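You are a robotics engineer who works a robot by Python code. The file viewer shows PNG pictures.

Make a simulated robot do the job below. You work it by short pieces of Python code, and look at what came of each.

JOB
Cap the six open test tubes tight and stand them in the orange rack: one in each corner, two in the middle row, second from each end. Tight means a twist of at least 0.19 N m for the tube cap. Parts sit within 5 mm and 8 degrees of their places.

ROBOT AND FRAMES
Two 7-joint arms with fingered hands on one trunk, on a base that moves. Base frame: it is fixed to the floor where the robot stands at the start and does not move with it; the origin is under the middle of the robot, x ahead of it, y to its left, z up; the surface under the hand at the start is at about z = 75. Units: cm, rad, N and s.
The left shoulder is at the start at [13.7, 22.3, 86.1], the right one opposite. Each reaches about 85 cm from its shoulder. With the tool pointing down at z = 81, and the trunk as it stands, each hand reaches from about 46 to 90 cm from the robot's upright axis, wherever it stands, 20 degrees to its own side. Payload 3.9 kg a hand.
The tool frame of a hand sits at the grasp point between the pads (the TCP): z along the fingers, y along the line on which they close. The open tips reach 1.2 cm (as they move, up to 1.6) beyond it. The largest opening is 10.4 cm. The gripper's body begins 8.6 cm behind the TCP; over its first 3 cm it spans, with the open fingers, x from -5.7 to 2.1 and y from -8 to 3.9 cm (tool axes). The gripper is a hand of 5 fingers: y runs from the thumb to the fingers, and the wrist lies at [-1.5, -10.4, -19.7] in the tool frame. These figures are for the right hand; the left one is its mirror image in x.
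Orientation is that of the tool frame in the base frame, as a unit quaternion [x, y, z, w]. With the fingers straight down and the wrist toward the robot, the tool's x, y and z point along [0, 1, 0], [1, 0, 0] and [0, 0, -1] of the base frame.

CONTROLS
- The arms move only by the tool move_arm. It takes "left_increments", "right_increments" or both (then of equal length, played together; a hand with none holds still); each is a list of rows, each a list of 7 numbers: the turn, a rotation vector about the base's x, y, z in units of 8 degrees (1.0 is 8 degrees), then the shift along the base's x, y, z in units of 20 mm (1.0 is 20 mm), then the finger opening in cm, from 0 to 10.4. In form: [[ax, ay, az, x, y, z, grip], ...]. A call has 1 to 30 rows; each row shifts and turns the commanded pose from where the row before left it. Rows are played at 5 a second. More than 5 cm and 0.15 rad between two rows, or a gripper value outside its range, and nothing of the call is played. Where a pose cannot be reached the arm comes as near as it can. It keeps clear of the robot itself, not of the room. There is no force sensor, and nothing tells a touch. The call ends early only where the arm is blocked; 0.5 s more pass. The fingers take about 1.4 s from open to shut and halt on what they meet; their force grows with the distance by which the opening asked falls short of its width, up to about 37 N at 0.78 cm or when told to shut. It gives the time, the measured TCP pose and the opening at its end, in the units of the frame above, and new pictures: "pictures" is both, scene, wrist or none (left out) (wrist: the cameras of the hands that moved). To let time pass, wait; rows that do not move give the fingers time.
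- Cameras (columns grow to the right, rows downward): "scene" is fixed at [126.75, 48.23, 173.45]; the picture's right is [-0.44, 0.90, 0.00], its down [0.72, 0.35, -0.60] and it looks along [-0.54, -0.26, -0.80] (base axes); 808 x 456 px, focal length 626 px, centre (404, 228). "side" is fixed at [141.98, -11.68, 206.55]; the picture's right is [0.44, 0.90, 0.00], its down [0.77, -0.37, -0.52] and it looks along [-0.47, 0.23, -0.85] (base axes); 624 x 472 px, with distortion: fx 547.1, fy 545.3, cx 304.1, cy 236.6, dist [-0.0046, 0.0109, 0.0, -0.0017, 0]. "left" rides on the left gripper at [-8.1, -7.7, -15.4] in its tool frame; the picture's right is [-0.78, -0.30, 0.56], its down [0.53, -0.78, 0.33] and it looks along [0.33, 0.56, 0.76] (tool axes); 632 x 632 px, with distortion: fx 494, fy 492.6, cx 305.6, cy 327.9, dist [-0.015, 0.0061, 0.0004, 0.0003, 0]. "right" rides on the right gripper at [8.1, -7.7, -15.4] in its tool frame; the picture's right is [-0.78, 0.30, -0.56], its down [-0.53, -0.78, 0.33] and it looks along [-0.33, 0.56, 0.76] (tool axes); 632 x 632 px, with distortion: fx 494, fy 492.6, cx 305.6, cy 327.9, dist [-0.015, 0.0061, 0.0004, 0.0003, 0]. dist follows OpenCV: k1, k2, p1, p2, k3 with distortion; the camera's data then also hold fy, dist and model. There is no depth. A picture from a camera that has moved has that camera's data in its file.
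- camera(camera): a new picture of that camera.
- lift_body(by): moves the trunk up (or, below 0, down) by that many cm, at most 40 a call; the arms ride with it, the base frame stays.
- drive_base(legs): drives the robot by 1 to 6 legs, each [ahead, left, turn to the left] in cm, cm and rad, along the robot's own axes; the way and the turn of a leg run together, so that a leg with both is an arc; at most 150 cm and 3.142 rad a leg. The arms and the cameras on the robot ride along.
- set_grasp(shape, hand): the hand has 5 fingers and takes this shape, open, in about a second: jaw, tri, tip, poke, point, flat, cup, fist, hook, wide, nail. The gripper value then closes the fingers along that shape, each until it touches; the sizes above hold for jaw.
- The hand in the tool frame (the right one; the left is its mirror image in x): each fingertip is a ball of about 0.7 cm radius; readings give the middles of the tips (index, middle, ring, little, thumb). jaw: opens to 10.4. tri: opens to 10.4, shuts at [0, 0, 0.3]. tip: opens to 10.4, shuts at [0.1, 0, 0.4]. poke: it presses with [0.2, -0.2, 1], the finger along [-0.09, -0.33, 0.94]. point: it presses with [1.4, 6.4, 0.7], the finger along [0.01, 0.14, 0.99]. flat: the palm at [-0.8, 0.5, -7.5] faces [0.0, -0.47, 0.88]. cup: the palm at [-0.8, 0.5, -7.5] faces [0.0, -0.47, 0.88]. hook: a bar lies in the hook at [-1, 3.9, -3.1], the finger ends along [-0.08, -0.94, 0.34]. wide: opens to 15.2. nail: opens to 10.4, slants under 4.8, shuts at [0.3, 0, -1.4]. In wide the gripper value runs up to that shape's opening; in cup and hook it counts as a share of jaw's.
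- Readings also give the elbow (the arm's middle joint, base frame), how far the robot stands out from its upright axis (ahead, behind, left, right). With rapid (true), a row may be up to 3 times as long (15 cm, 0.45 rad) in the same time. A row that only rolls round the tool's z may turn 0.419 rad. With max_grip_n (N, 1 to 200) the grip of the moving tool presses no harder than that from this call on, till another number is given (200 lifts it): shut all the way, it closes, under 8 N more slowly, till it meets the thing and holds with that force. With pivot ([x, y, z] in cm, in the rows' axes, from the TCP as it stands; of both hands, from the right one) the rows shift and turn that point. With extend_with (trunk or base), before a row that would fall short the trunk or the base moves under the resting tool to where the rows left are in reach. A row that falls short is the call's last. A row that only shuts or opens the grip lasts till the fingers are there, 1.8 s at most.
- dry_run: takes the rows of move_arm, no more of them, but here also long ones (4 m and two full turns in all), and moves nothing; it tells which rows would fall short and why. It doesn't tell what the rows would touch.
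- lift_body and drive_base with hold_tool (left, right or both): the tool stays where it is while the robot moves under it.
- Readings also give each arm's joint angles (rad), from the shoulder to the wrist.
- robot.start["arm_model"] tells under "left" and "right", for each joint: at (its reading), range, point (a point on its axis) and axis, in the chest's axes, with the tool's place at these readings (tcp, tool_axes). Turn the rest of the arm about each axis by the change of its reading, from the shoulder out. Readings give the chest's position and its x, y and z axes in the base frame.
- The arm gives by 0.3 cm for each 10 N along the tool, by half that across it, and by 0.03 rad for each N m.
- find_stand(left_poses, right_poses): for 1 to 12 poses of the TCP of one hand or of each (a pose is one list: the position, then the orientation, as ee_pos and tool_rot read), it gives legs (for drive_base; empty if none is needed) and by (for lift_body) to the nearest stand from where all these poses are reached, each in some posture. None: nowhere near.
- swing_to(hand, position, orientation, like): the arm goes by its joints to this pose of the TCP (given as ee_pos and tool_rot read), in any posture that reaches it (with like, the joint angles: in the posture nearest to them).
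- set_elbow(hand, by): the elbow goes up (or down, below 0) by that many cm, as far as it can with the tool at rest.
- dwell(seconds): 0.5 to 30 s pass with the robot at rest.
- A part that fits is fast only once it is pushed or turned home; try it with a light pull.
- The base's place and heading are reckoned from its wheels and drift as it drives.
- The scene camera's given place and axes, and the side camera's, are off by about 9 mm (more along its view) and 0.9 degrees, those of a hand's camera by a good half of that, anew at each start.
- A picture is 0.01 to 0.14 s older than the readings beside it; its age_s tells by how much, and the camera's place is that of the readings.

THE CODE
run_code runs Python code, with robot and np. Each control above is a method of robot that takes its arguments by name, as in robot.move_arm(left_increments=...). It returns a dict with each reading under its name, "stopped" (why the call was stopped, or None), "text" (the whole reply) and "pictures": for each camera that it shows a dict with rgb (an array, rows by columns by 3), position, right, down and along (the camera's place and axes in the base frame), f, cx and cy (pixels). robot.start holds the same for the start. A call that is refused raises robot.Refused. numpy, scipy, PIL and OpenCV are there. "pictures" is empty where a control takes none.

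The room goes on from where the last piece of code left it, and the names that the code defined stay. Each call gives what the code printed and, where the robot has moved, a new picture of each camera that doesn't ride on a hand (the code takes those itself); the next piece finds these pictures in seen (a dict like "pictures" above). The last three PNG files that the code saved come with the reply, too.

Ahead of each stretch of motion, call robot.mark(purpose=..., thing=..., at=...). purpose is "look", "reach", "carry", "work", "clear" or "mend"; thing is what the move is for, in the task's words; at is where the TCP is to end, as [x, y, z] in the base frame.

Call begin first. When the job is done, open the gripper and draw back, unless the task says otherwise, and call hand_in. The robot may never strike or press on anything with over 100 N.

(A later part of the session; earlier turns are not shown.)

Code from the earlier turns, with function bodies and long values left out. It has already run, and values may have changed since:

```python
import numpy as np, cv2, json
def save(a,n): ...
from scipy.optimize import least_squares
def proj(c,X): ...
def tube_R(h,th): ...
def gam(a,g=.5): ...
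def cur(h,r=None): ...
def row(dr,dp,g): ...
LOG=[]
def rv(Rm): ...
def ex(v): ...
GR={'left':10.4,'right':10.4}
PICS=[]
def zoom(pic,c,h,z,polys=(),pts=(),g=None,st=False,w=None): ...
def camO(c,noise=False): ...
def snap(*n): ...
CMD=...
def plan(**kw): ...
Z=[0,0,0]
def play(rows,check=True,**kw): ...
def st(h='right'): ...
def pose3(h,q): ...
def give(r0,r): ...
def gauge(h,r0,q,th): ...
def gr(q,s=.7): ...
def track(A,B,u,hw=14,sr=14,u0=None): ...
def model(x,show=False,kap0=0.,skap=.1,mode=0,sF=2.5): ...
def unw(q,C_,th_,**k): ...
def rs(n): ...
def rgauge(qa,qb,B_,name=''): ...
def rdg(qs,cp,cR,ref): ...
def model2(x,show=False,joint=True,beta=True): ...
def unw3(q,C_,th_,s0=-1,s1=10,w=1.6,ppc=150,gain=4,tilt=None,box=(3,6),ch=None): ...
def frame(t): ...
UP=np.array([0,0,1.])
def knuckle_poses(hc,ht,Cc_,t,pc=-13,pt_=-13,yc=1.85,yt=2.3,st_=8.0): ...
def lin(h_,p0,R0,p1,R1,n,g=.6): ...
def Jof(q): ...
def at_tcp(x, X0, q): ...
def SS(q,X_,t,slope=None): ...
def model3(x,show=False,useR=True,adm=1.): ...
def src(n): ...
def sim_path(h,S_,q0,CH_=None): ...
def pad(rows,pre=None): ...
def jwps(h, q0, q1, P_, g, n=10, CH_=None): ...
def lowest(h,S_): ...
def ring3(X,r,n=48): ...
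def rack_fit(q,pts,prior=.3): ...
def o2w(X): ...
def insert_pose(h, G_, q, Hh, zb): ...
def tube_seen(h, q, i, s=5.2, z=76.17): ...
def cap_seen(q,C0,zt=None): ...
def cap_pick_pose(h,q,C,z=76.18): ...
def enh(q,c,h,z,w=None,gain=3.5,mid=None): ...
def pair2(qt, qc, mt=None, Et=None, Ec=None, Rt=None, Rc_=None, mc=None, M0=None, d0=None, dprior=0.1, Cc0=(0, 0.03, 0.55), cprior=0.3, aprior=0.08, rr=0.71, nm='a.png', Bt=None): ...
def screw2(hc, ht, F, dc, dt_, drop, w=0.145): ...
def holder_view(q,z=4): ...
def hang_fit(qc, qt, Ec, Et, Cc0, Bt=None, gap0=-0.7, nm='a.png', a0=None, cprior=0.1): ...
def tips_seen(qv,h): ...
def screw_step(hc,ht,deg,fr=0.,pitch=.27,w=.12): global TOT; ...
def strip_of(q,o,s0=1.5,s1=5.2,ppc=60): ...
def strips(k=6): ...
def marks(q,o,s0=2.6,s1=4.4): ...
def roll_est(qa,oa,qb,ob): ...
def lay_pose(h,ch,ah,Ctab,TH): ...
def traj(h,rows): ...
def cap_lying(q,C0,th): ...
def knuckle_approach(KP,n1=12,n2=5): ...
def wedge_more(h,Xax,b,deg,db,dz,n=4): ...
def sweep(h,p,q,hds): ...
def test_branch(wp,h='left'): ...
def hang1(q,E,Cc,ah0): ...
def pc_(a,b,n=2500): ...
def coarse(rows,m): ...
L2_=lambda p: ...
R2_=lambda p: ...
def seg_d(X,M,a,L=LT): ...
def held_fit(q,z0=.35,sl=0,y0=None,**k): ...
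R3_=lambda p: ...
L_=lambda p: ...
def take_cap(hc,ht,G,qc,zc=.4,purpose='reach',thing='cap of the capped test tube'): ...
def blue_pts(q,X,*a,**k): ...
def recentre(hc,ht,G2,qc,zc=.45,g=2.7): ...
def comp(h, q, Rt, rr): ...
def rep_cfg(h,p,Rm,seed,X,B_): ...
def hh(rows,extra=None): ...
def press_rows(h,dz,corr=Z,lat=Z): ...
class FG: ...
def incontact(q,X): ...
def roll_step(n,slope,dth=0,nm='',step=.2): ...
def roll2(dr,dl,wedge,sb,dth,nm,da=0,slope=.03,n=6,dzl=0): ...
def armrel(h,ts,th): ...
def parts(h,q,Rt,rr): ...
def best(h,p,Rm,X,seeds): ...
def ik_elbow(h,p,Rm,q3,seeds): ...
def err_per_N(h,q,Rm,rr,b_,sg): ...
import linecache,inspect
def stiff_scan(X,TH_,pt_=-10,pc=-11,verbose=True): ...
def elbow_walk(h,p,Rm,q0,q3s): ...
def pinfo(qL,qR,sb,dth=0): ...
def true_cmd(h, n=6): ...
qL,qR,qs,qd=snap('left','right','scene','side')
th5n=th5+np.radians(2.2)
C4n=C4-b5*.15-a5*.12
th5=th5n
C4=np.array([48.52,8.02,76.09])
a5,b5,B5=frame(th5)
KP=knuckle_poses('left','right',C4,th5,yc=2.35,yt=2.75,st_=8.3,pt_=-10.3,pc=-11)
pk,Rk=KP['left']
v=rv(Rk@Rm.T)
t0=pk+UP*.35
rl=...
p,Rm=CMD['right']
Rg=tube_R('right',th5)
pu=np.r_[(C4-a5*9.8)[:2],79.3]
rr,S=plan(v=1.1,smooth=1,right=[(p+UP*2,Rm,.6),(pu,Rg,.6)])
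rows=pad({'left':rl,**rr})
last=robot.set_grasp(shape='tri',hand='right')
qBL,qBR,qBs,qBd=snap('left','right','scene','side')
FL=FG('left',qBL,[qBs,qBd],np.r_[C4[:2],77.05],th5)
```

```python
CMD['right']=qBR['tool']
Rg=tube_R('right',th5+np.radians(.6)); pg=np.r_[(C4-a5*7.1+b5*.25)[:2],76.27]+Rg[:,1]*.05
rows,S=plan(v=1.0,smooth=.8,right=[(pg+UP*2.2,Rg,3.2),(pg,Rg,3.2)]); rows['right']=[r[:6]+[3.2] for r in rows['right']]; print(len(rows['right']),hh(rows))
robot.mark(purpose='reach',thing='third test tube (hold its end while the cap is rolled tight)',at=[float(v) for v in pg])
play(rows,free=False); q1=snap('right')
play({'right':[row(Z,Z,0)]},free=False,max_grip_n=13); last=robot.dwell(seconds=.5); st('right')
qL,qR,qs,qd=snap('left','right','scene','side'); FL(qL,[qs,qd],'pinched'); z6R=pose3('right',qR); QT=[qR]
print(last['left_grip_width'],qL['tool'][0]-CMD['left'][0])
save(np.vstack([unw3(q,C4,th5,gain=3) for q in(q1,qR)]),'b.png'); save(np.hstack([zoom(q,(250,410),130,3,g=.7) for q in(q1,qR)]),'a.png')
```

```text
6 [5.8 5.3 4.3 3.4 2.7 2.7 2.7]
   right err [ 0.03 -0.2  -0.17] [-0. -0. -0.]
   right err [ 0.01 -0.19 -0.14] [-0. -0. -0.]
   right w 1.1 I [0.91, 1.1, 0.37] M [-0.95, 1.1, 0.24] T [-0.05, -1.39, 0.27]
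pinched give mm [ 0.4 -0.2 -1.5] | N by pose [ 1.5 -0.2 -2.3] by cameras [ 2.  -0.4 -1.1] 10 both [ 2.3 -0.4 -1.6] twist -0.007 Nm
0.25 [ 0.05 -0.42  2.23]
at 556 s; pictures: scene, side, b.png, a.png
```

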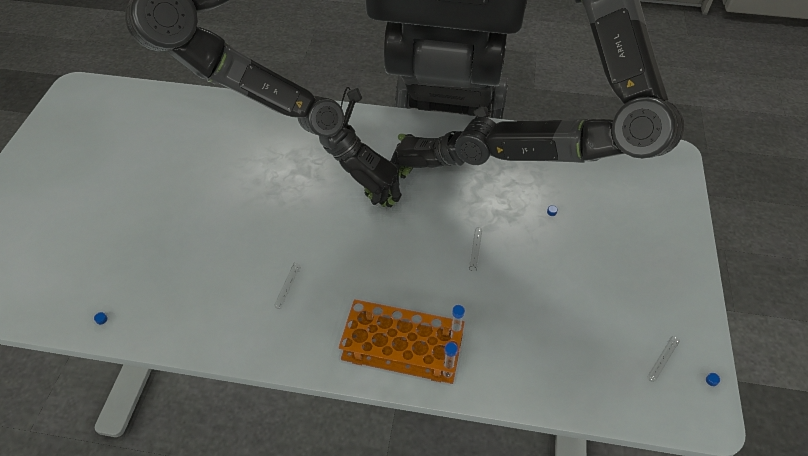

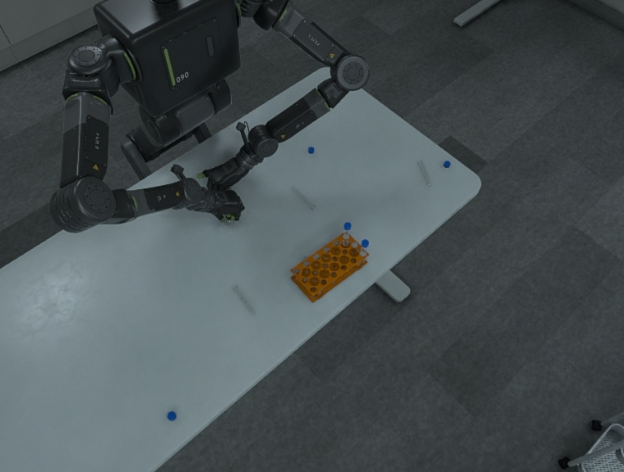

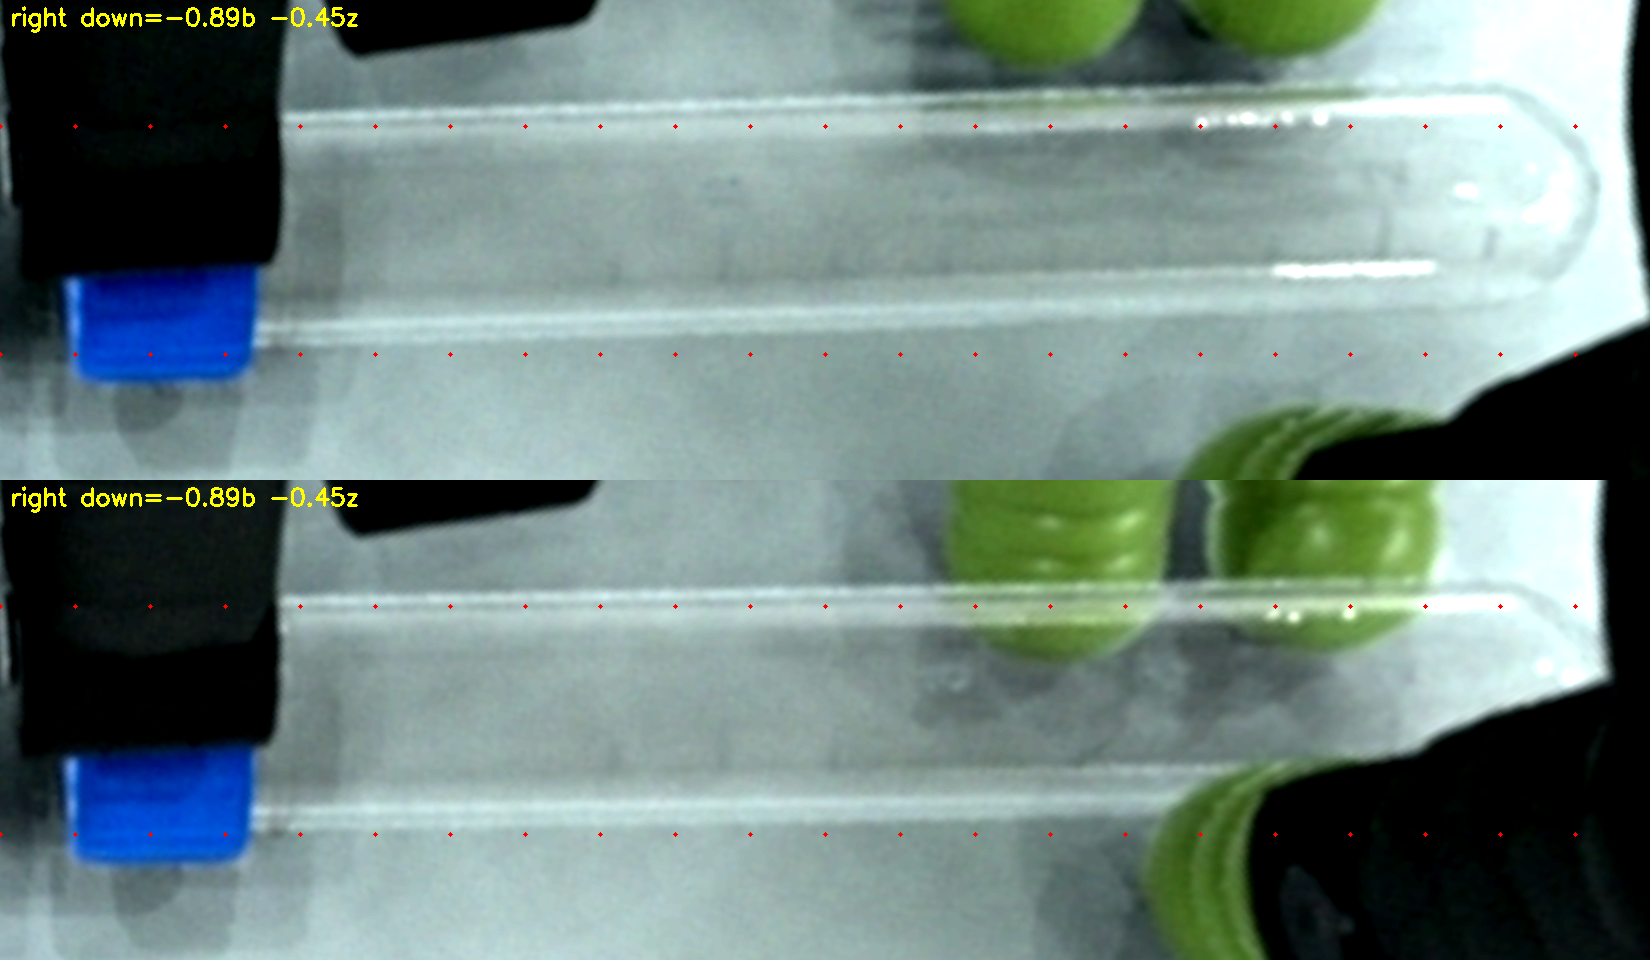

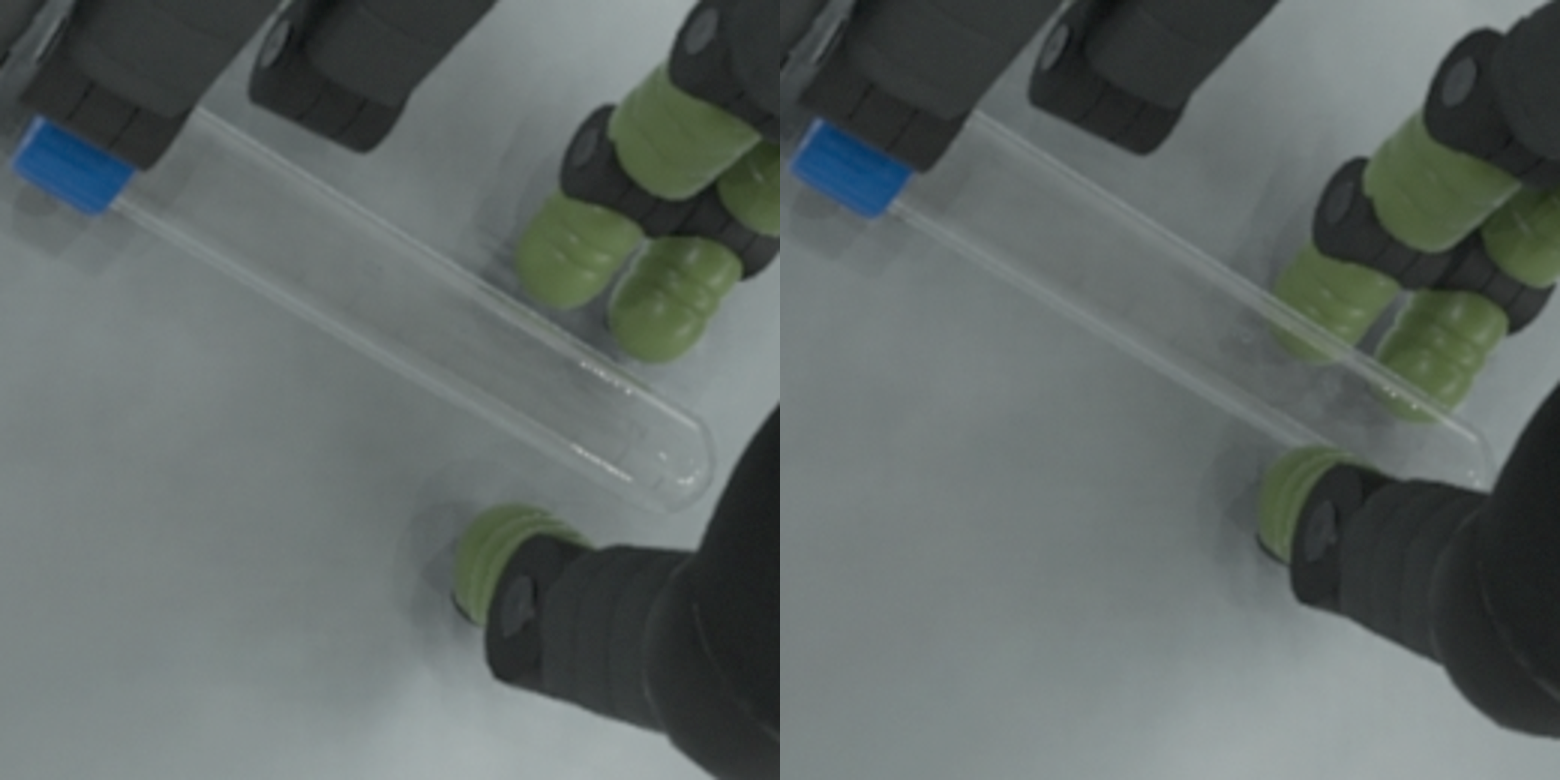

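```python
class FG2(FG):
    def __call__(s,q,fixed,nm=''):
        t,w=give(s.z,pose3(s.h,q)); dc=CMD[s.h][0]-s.z['cp']; A=[s.C/np.array([.8]*3+[3.]*3)[:,None]]; y=[np.r_[t,w]/np.array([.8]*3+[3.]*3)]; A2=[];y2=[]
        for f0,f1 in zip(s.fixed,fixed):
            cam=camO(f0); I0,I1=gr(f0),gr(f1)
            for X in s.P:
                u=proj(cam,X)[0]; v,c=track(I0,I1,u,hw=7,sr=11)
                if c<.85: continue
                Jp=np.array([proj(cam,X+e*.1)[0]-u for e in np.eye(3)]).T
                M_=s.C[:3]+np.cross(s.C[3:].T*1e-3,(X-s.p)*10).T
                A2.append(Jp@M_/.3); y2.append((v-proj(cam,X+dc)[0])/.3)
        F1=np.linalg.lstsq(A[0],y[0],rcond=None)[0]
        fa=least_squares(lambda F_:np.r_[np.vstack(A+A2)@F_-np.concatenate(y+y2)],Z*0.,loss='soft_l1').x
        print(nm,'give mm',np.round(s.B@t,1),'mrad',np.round(s.B@w,1),'| N by pose',np.round(s.B@F1,1),len(A2),'both',np.round(s.B@fa,1),'twist %.3f Nm'%((s.B@fa)[1]*.0193)); return (s.B@fa)[1]*.0193
FL=FG2('left',qL,[qs,qd],np.r_[C4[:2],77.05],th5); q0R=qR; q0L=qL
robot.mark(purpose='work',thing='tube cap (roll it tight while the pads hold the tube)',at=[float(v) for v in CMD['left'][0]-b5*1.0])
play({'left':[row(Z,(-b5+UP*.04)*.2,.6)]*5},free=False); print(last['stopped']); st('right')
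qL,qR,qs,qd=snap('left','right','scene','side'); FL(qL,[qs,qd],'13 N'); gauge('right',z6R,qR,th5); QT.append(qR)
save(np.vstack([unw3(q,C4,th5,gain=6,w=1.5) for q in QT]),'b.png'); save(np.hstack([zoom(q,(250,410),130,3,g=.7) for q in QT]),'a.png')
```

```text
left err [ 0.26 -0.23  2.22] [-0.04 -0.04 -0.  ]
None
   right w 1.03 I [0.9, 1.06, 0.39] M [-0.95, 1.1, 0.24] T [-0.05, -1.48, 0.26]
Traceback (most recent call last):
  File "code371", line 18, in <module>
    qL,qR,qs,qd=snap('left','right','scene','side'); FL(qL,[qs,qd],'13 N'); gauge('right',z6R,qR,th5); QT.append(qR)
                                                     ~~^^^^^^^^^^^^^^^^^^^
  File "code371", line 13, in __call__
    fa=least_squares(lambda F_:np.r_[np.vstack(A+A2)@F_-np.concatenate(y+y2)],Z*0.,loss='soft_l1').x
                                                                              ~^~~
TypeError: can't multiply sequence by non-int of type 'float'
at 558 s; pictures: scene, side
```

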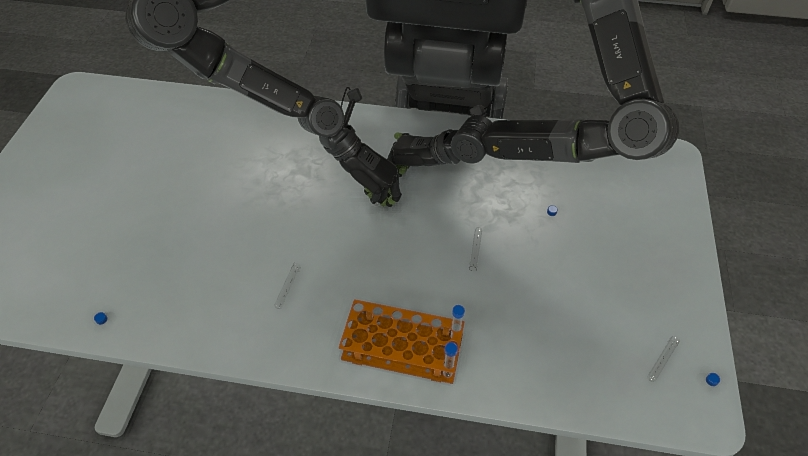

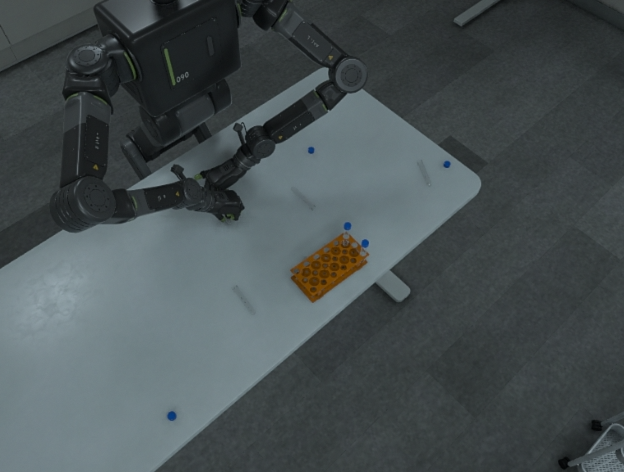

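```python
s_=''.join(linecache.getlines('code371')); s_=s_[:s_.index('FL=FG2')].replace('Z*0.','np.zeros(3)'); exec(s_); FL.__class__=FG2
FL(qL,[qs,qd],'13 N'); gauge('right',z6R,qR,th5); QT.append(qR)
save(np.vstack([unw3(q,C4,th5,gain=6,w=1.5) for q in QT]),'b.png'); save(np.hstack([zoom(q,(250,410),130,3,g=.7) for q in QT]),'a.png')
```

```text
13 N give mm [-1.1  2.  -0.1] mrad [-2.4 -0.7  3.2] | N by pose [-1.7  2.7 -0.2] 10 both [0.1 3.8 1.2] twist 0.074 Nm
  right give mm (along, across, up) [ 0.6  0.1 -0.2] turn mrad [-1.2  0.3  2. ]
at 558 s; pictures: b.png, a.png
```

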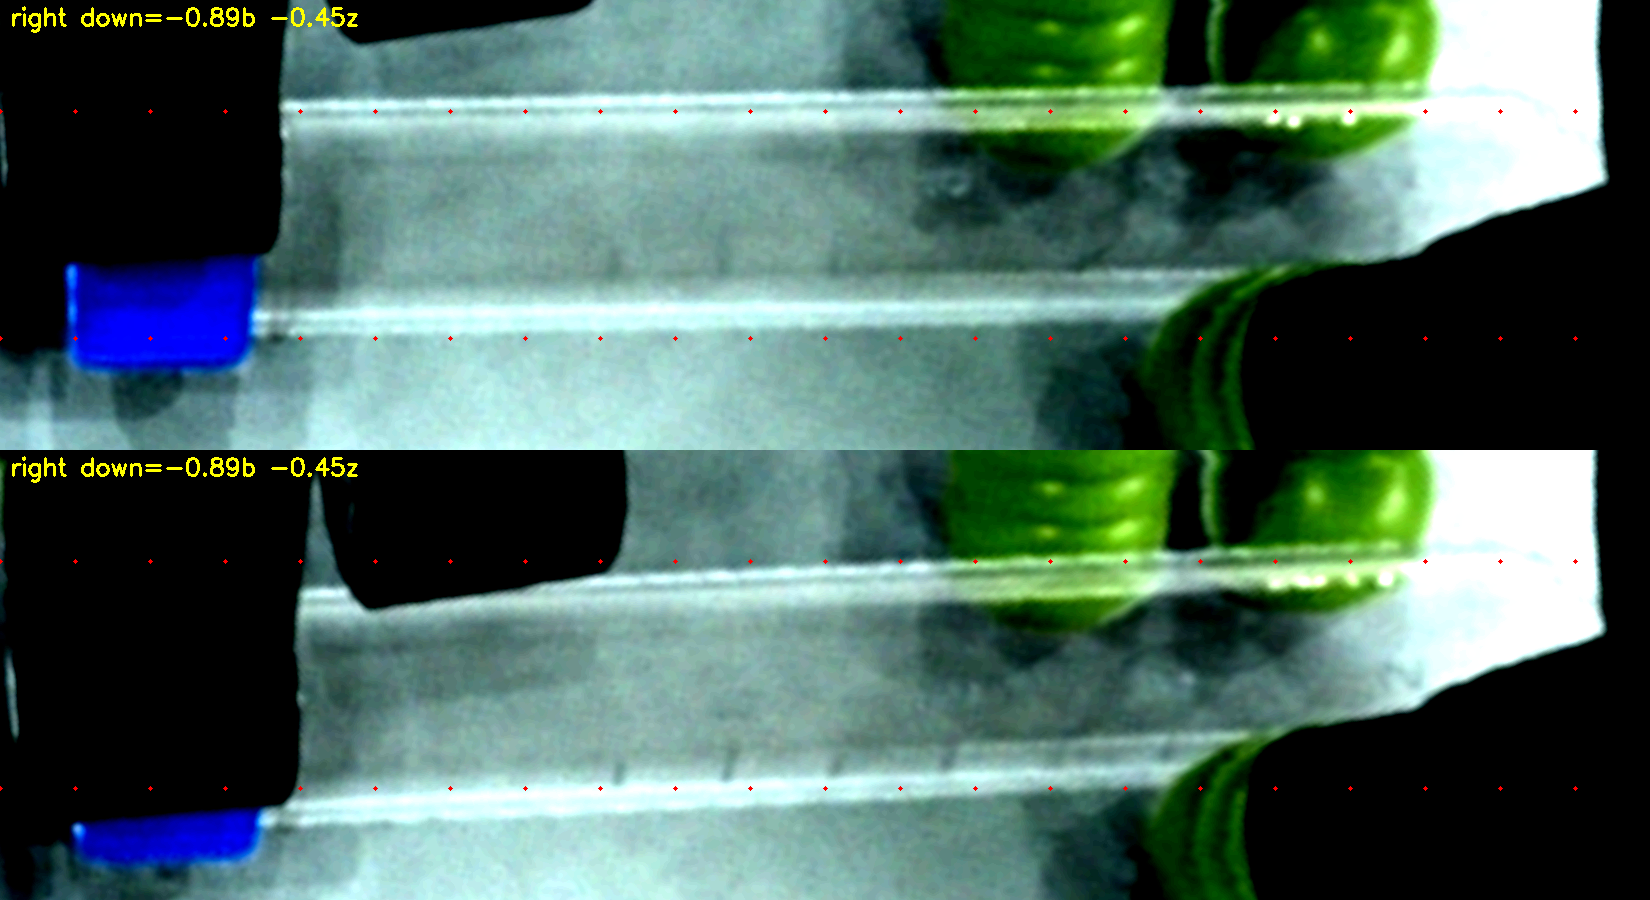

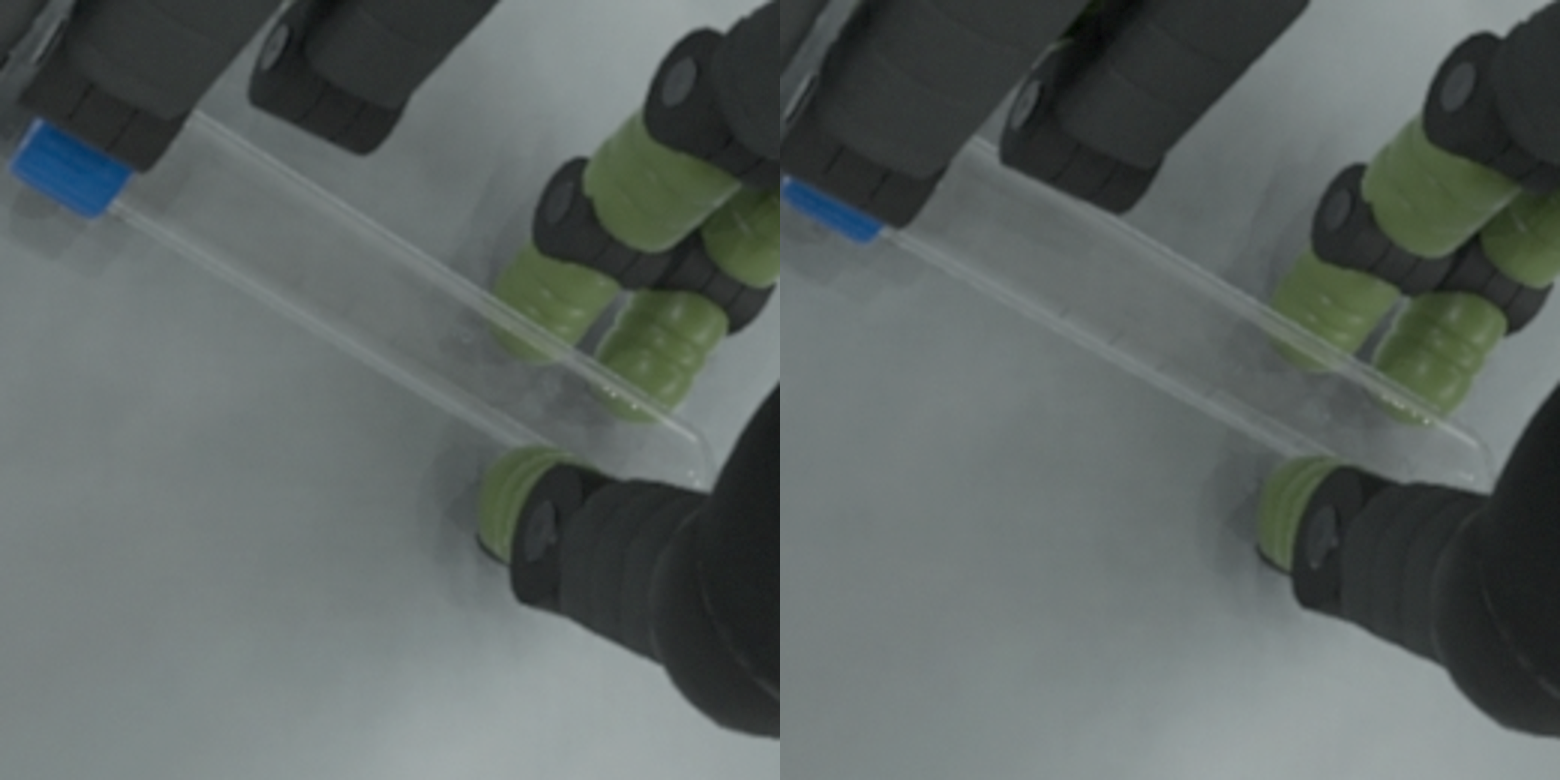

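```python
play({'right':[row(Z,Z,0)]*4},free=False,max_grip_n=200); print(last['stopped']); st('right')
qL,qR,qs,qd=snap('left','right','scene','side'); FL(qL,[qs,qd],'full squeeze'); gauge('right',z6R,qR,th5); QT.append(qR)
save(np.vstack([unw3(q,C4,th5,gain=5,w=1.5) for q in QT[-2:]]),'b.png'); save(np.hstack([zoom(q,(250,410),130,3,g=.7) for q in QT[-2:]]),'a.png')
```

```text
right err [ 0.13 -0.27 -0.18] [-0. -0. -0.]
None
   right w 0.23 I [0.88, 0.49, 0.36] M [-0.97, -0.54, -0.33] T [0.08, 0.44, -0.21]
full squeeze give mm [ 3.3  0.5 -0.4] mrad [-3.6 -7.6 -4. ] | N by pose [10.   1.9 -1.2] 9 both [10.   0.5  0.5] twist 0.009 Nm
  right give mm (along, across, up) [-0.5 -0.2 -0.6] turn mrad [-0.1 -1.1  0.8]
at 559 s; pictures: scene, side, b.png, a.png
```

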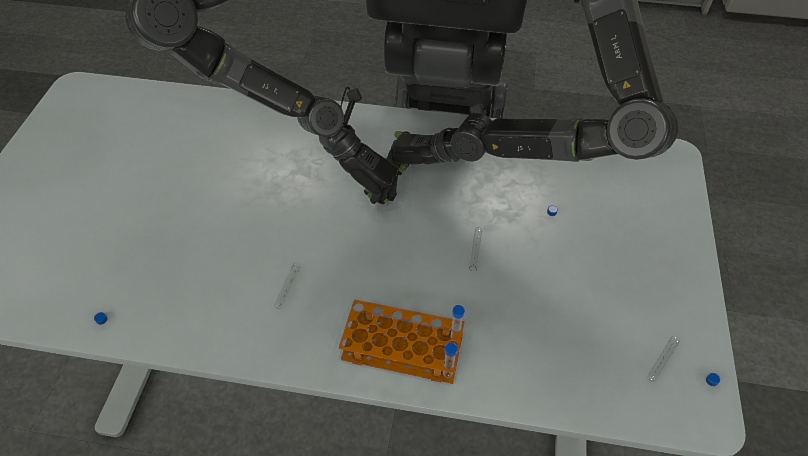

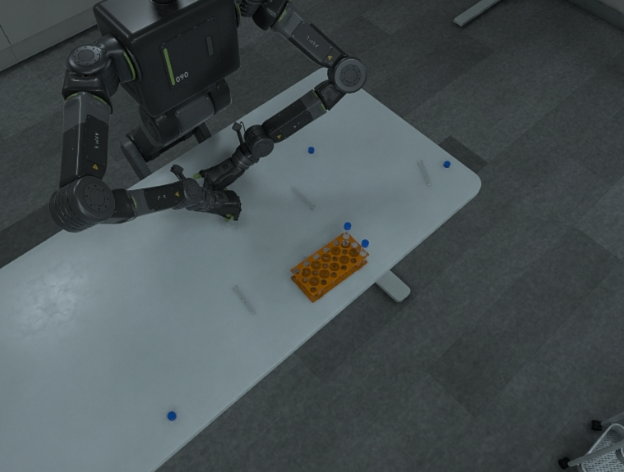

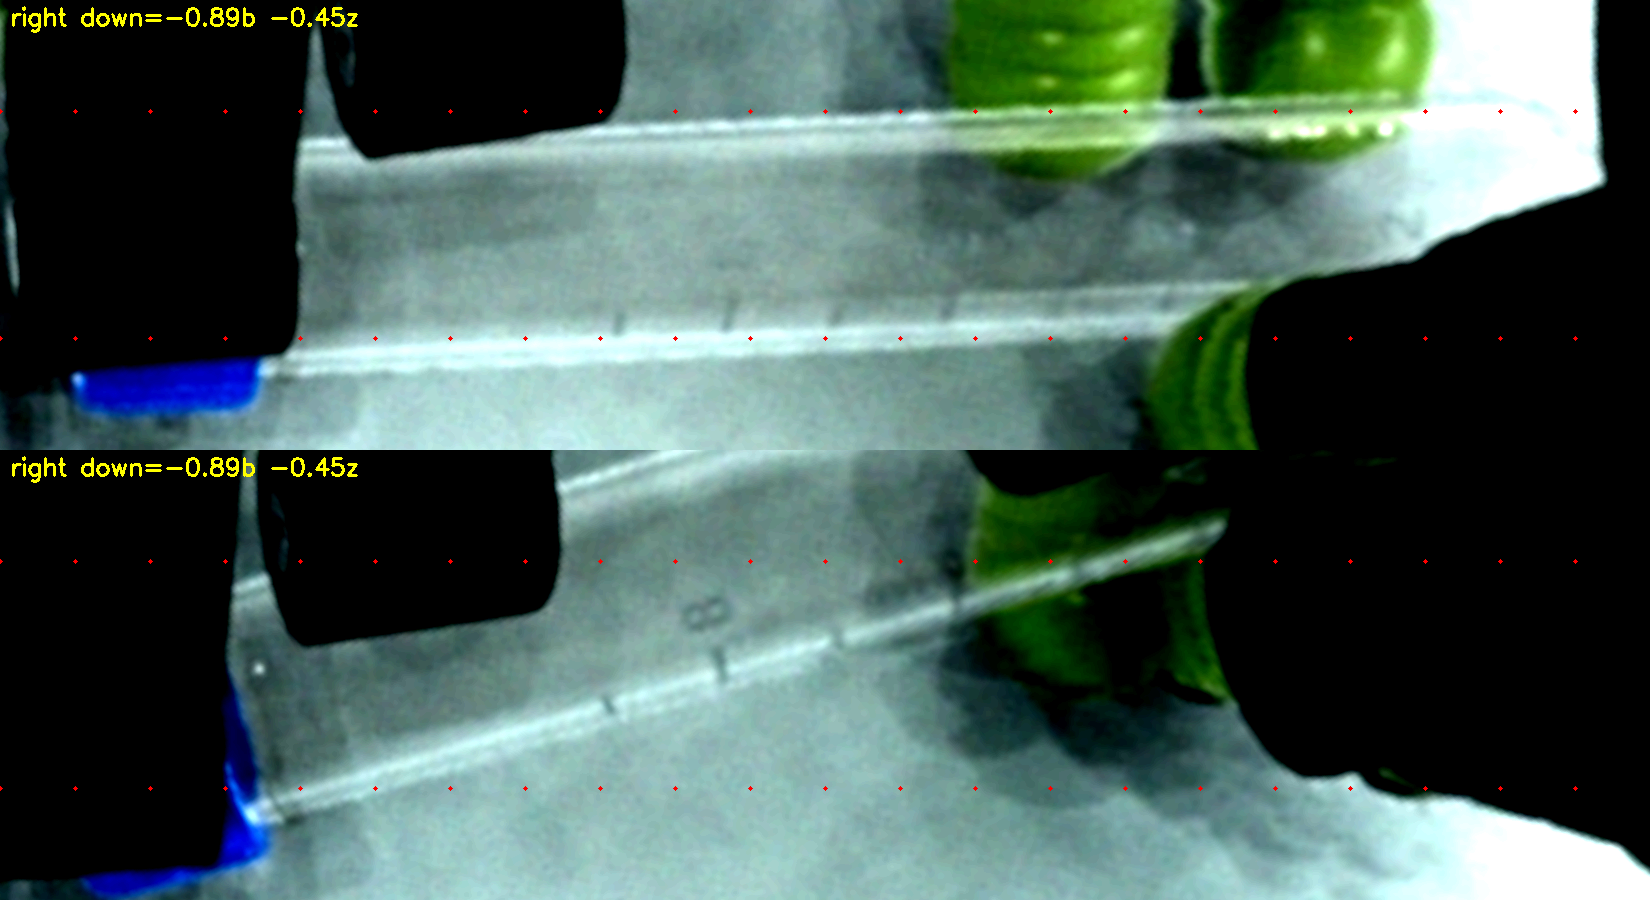

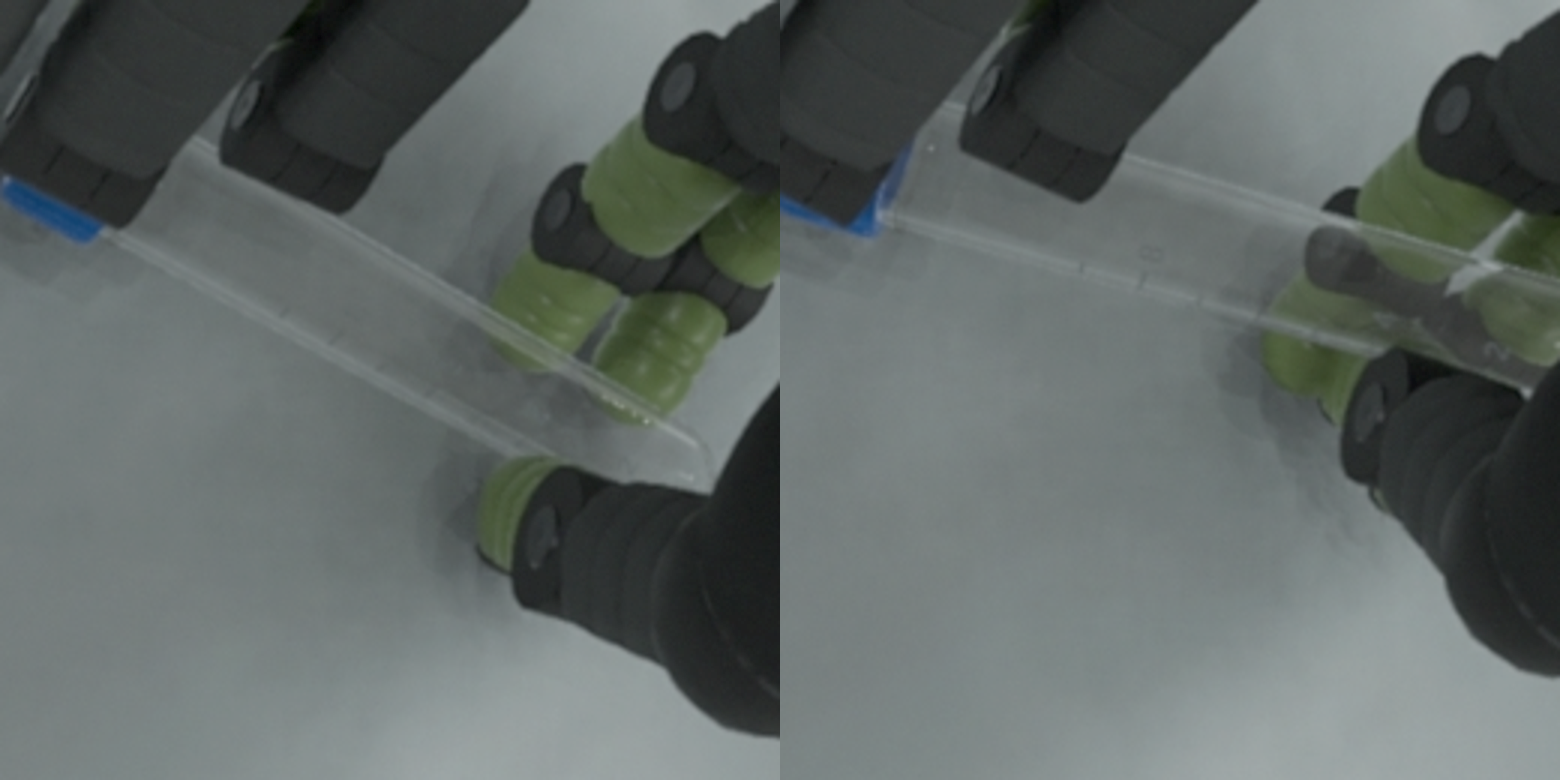

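```python
c=[]
for i,q in enumerate(PICS):
    s=q['state']
    for h in('left','right'):
        if q['name']==h: continue
        p,Rm=cur(h,s); X=p+Rm@np.array([-.8*(1 if h=='right' else -1),.5,-7.5]); n=Rm@np.array([0,-.47,.88])
        try: cam=camO(q)
        except Exception: continue
        d=cam['position']-X; L=np.linalg.norm(d); dep=-d@cam['along']
        if dep<3: continue
        u=proj(cam,X)[0]; H,W=q['rgb'].shape[:2]
        if 20<u[0]<W-20 and 20<u[1]<H-20 and d@n/L>.15: c.append((d@n/L/L*100,i,h,q['name'],s[h+'_shape'],round(L),round(d@n/L,2),u.round()))
c.sort(key=lambda t:-t[0]); print(len(c)); [print(t) for t in c[:14]]
sel=[]; 
for t in c:
    if all(abs(t[1]-s[1])>6 for s in sel): sel.append(t)
    if len(sel)==6: break
ims=[cv2.resize(zoom(PICS[t[1]],t[7],int(min(200,3500/t[5])),2,g=.55),(600,600)) for t in sel]
while len(ims)<6: ims.append(np.zeros_like(ims[0]))
save(np.vstack([np.hstack(ims[:3]),np.hstack(ims[3:])]),'a.png')
```

```text
71
(np.float64(3.0428813519309466), 393, 'left', 'right', 'tri', 29, np.float64(0.88), array([239., 346.]))
(np.float64(3.039790045663597), 395, 'left', 'right', 'tri', 29, np.float64(0.88), array([241., 343.]))
(np.float64(3.022007983934122), 49, 'right', 'left', 'tri', 32, np.float64(0.98), array([427., 476.]))
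(np.float64(3.0204322223080693), 50, 'right', 'left', 'tri', 32, np.float64(0.98), array([430., 477.]))
(np.float64(2.9459728009045265), 113, 'right', 'left', 'hook', 26, np.float64(0.76), array([413., 415.]))
(np.float64(2.93459901813675), 391, 'left', 'right', 'tri', 31, np.float64(0.9), array([257., 325.]))
(np.float64(2.7727747250762538), 111, 'right', 'left', 'hook', 26, np.float64(0.71), array([414., 421.]))
(np.float64(2.714595095654868), 51, 'left', 'right', 'tri', 34, np.float64(0.91), array([198., 476.]))
(np.float64(2.641206325519942), 47, 'right', 'left', 'tri', 37, np.float64(0.98), array([454., 480.]))
(np.float64(2.604920819611682), 107, 'right', 'left', 'hook', 26, np.float64(0.67), array([415., 422.]))
(np.float64(2.6003325567073907), 109, 'right', 'left', 'hook', 26, np.float64(0.67), array([414., 422.]))
(np.float64(2.5956971702887772), 86, 'left', 'right', 'tri', 18, np.float64(0.47), array([ 21., 163.]))
(np.float64(2.5956971702887772), 88, 'left', 'right', 'tri', 18, np.float64(0.47), array([ 21., 163.]))
(np.float64(2.552815862961148), 45, 'right', 'left', 'tri', 35, np.float64(0.9), array([516., 473.]))
at 559 s; pictures: a.png
```

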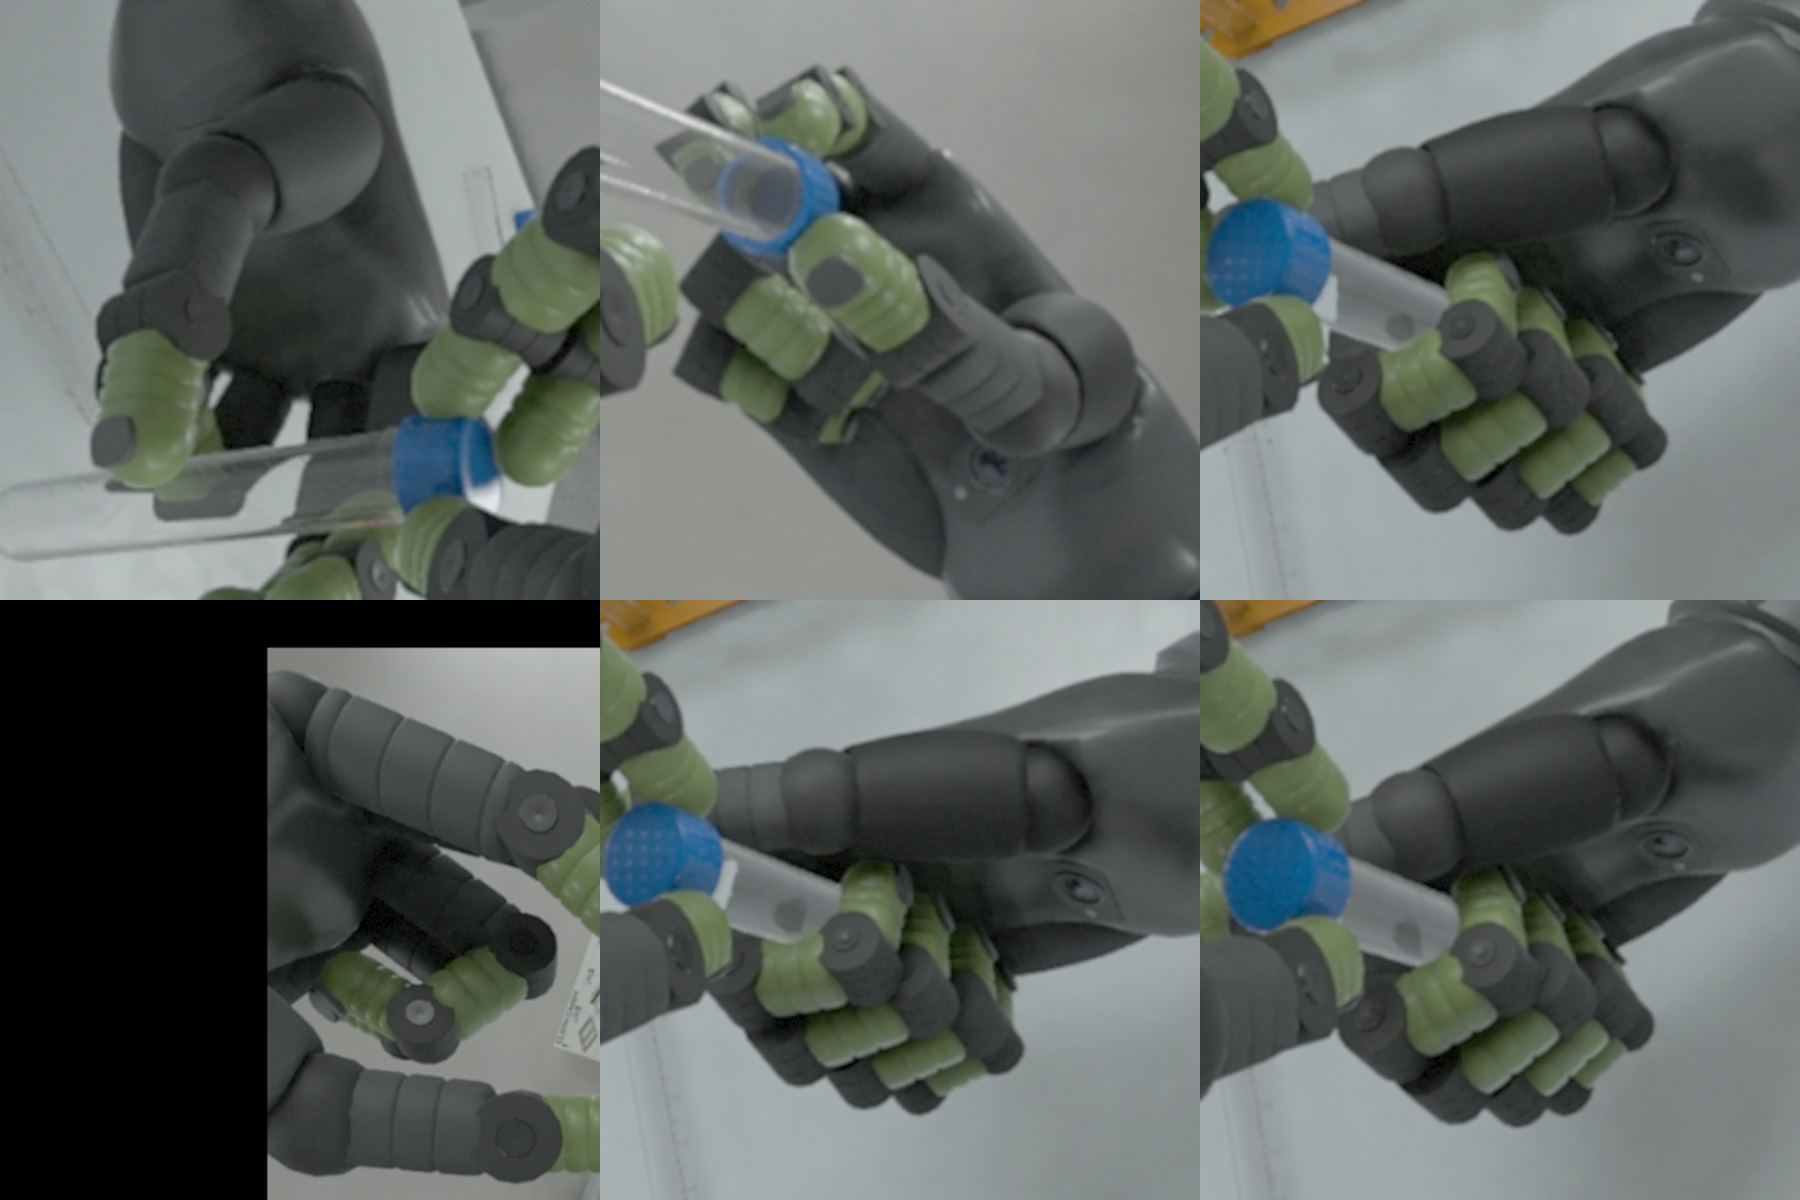

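```python
robot.mark(purpose='mend',thing='third test tube (let its end down again; back to the knuckle)',at=[float(v) for v in np.r_[(C4-a5*9.8)[:2],79.3]])
play({'right':[row(Z,Z,g) for g in(.5,.9,1.3,1.7,2.2,3.2)]},free=False); st('right')
qR=snap('right'); save(unw3(qR,C4,th5,gain=3),'b.png'); save(zoom(qR,(250,410),130,3,g=.7),'a.png')
```

```text
right err [ 0.14 -0.17 -0.06] [-0. -0. -0.]
   right w 3.14 I [0.89, 2.27, 0.4] M [-0.93, 2.41, 0.4] T [0.02, -2.45, 0.3]
at 562 s; pictures: scene, side, b.png, a.png
```

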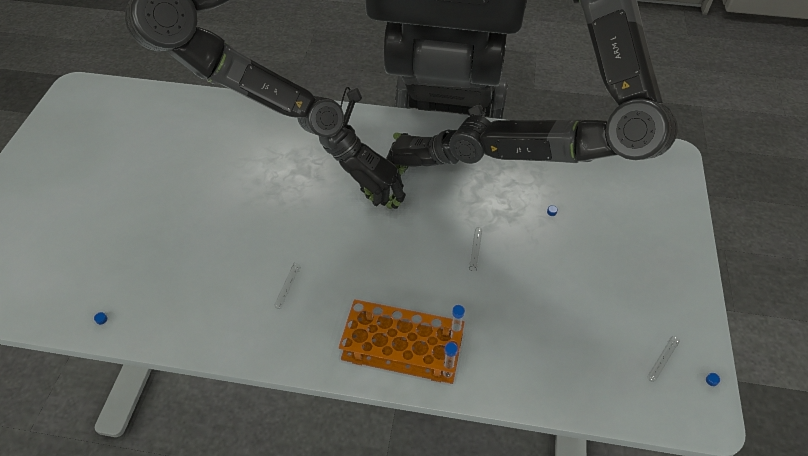

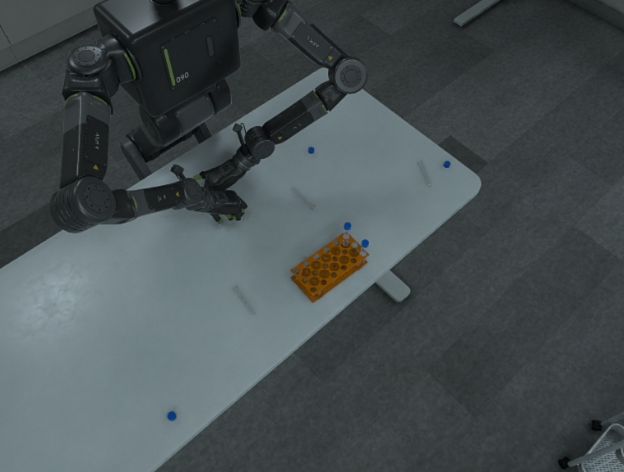

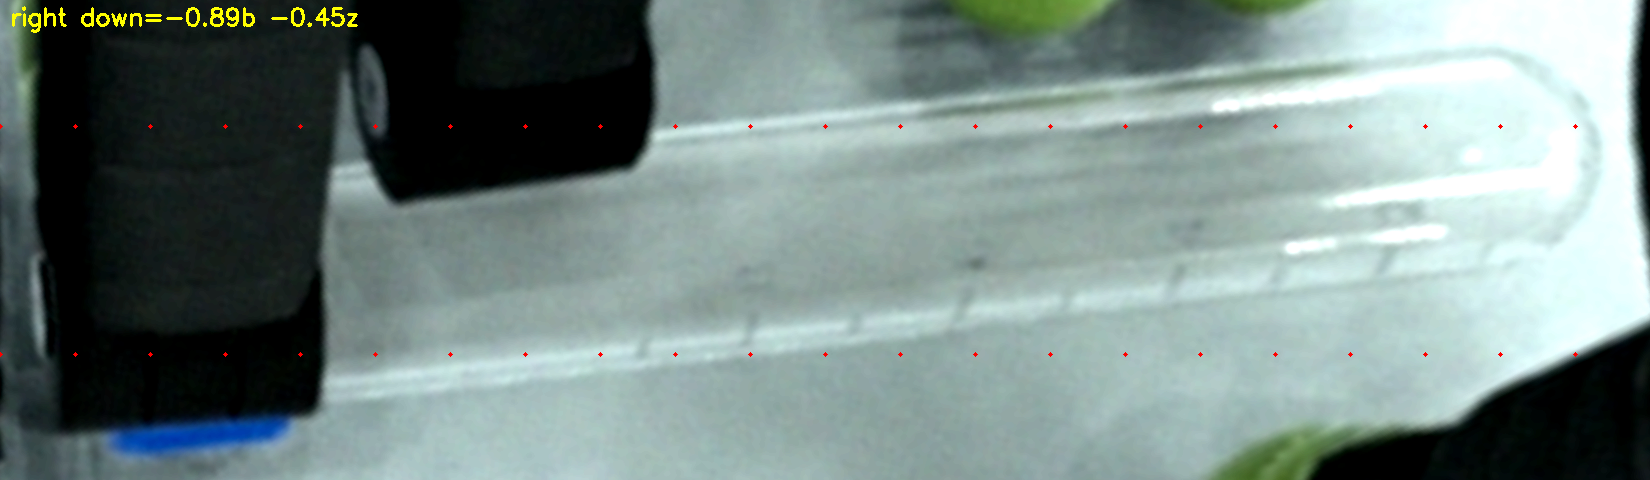

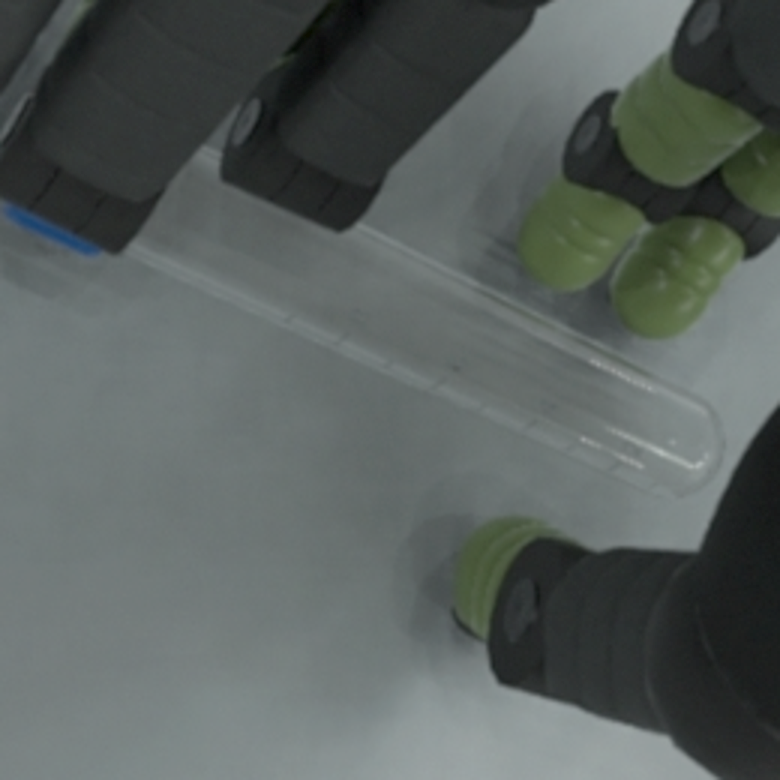

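```python
C4=C4-b5*.45-a5*.12; th5=th5+np.radians(6.2); a5,b5,B5=frame(th5)
p,Rm=CMD['right']; pu=np.r_[(C4-a5*9.8-b5*1.5)[:2],78.8]
rows,S=plan(v=1.6,smooth=.8,right=[(p+UP*2,Rm,3.2),(pu,tube_R('right',th5)@ex(np.array([np.radians(-4),0,0])),3.2)]); print(hh(rows))
play(rows)
last=robot.set_grasp(shape='hook',hand='right'); GR['right']=10.4
qL,qR=snap('left','right')
print('cap in left',incontact(qL,C4),qL['tool'][0]-CMD['left'][0],np.round(np.degrees(B5@rv(qL['tool'][1]@tube_R('left',th5).T)),1))
save(unw3(qR,C4,th5,gain=3),'b.png')
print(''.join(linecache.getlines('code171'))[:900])
```

```text
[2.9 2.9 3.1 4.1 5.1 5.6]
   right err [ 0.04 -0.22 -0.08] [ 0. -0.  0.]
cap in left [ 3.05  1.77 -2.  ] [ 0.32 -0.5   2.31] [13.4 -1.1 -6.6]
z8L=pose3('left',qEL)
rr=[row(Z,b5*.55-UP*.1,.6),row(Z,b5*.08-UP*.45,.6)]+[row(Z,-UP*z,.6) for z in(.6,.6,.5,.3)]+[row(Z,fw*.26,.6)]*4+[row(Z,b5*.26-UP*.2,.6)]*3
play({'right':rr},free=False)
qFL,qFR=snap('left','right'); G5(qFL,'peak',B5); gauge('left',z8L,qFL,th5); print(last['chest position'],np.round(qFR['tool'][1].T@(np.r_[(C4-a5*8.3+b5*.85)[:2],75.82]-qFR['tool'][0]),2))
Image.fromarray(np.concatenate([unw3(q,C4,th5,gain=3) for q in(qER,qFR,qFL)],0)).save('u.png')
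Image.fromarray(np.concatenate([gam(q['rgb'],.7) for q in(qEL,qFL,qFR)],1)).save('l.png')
at 565 s; pictures: scene, side, b.png
```

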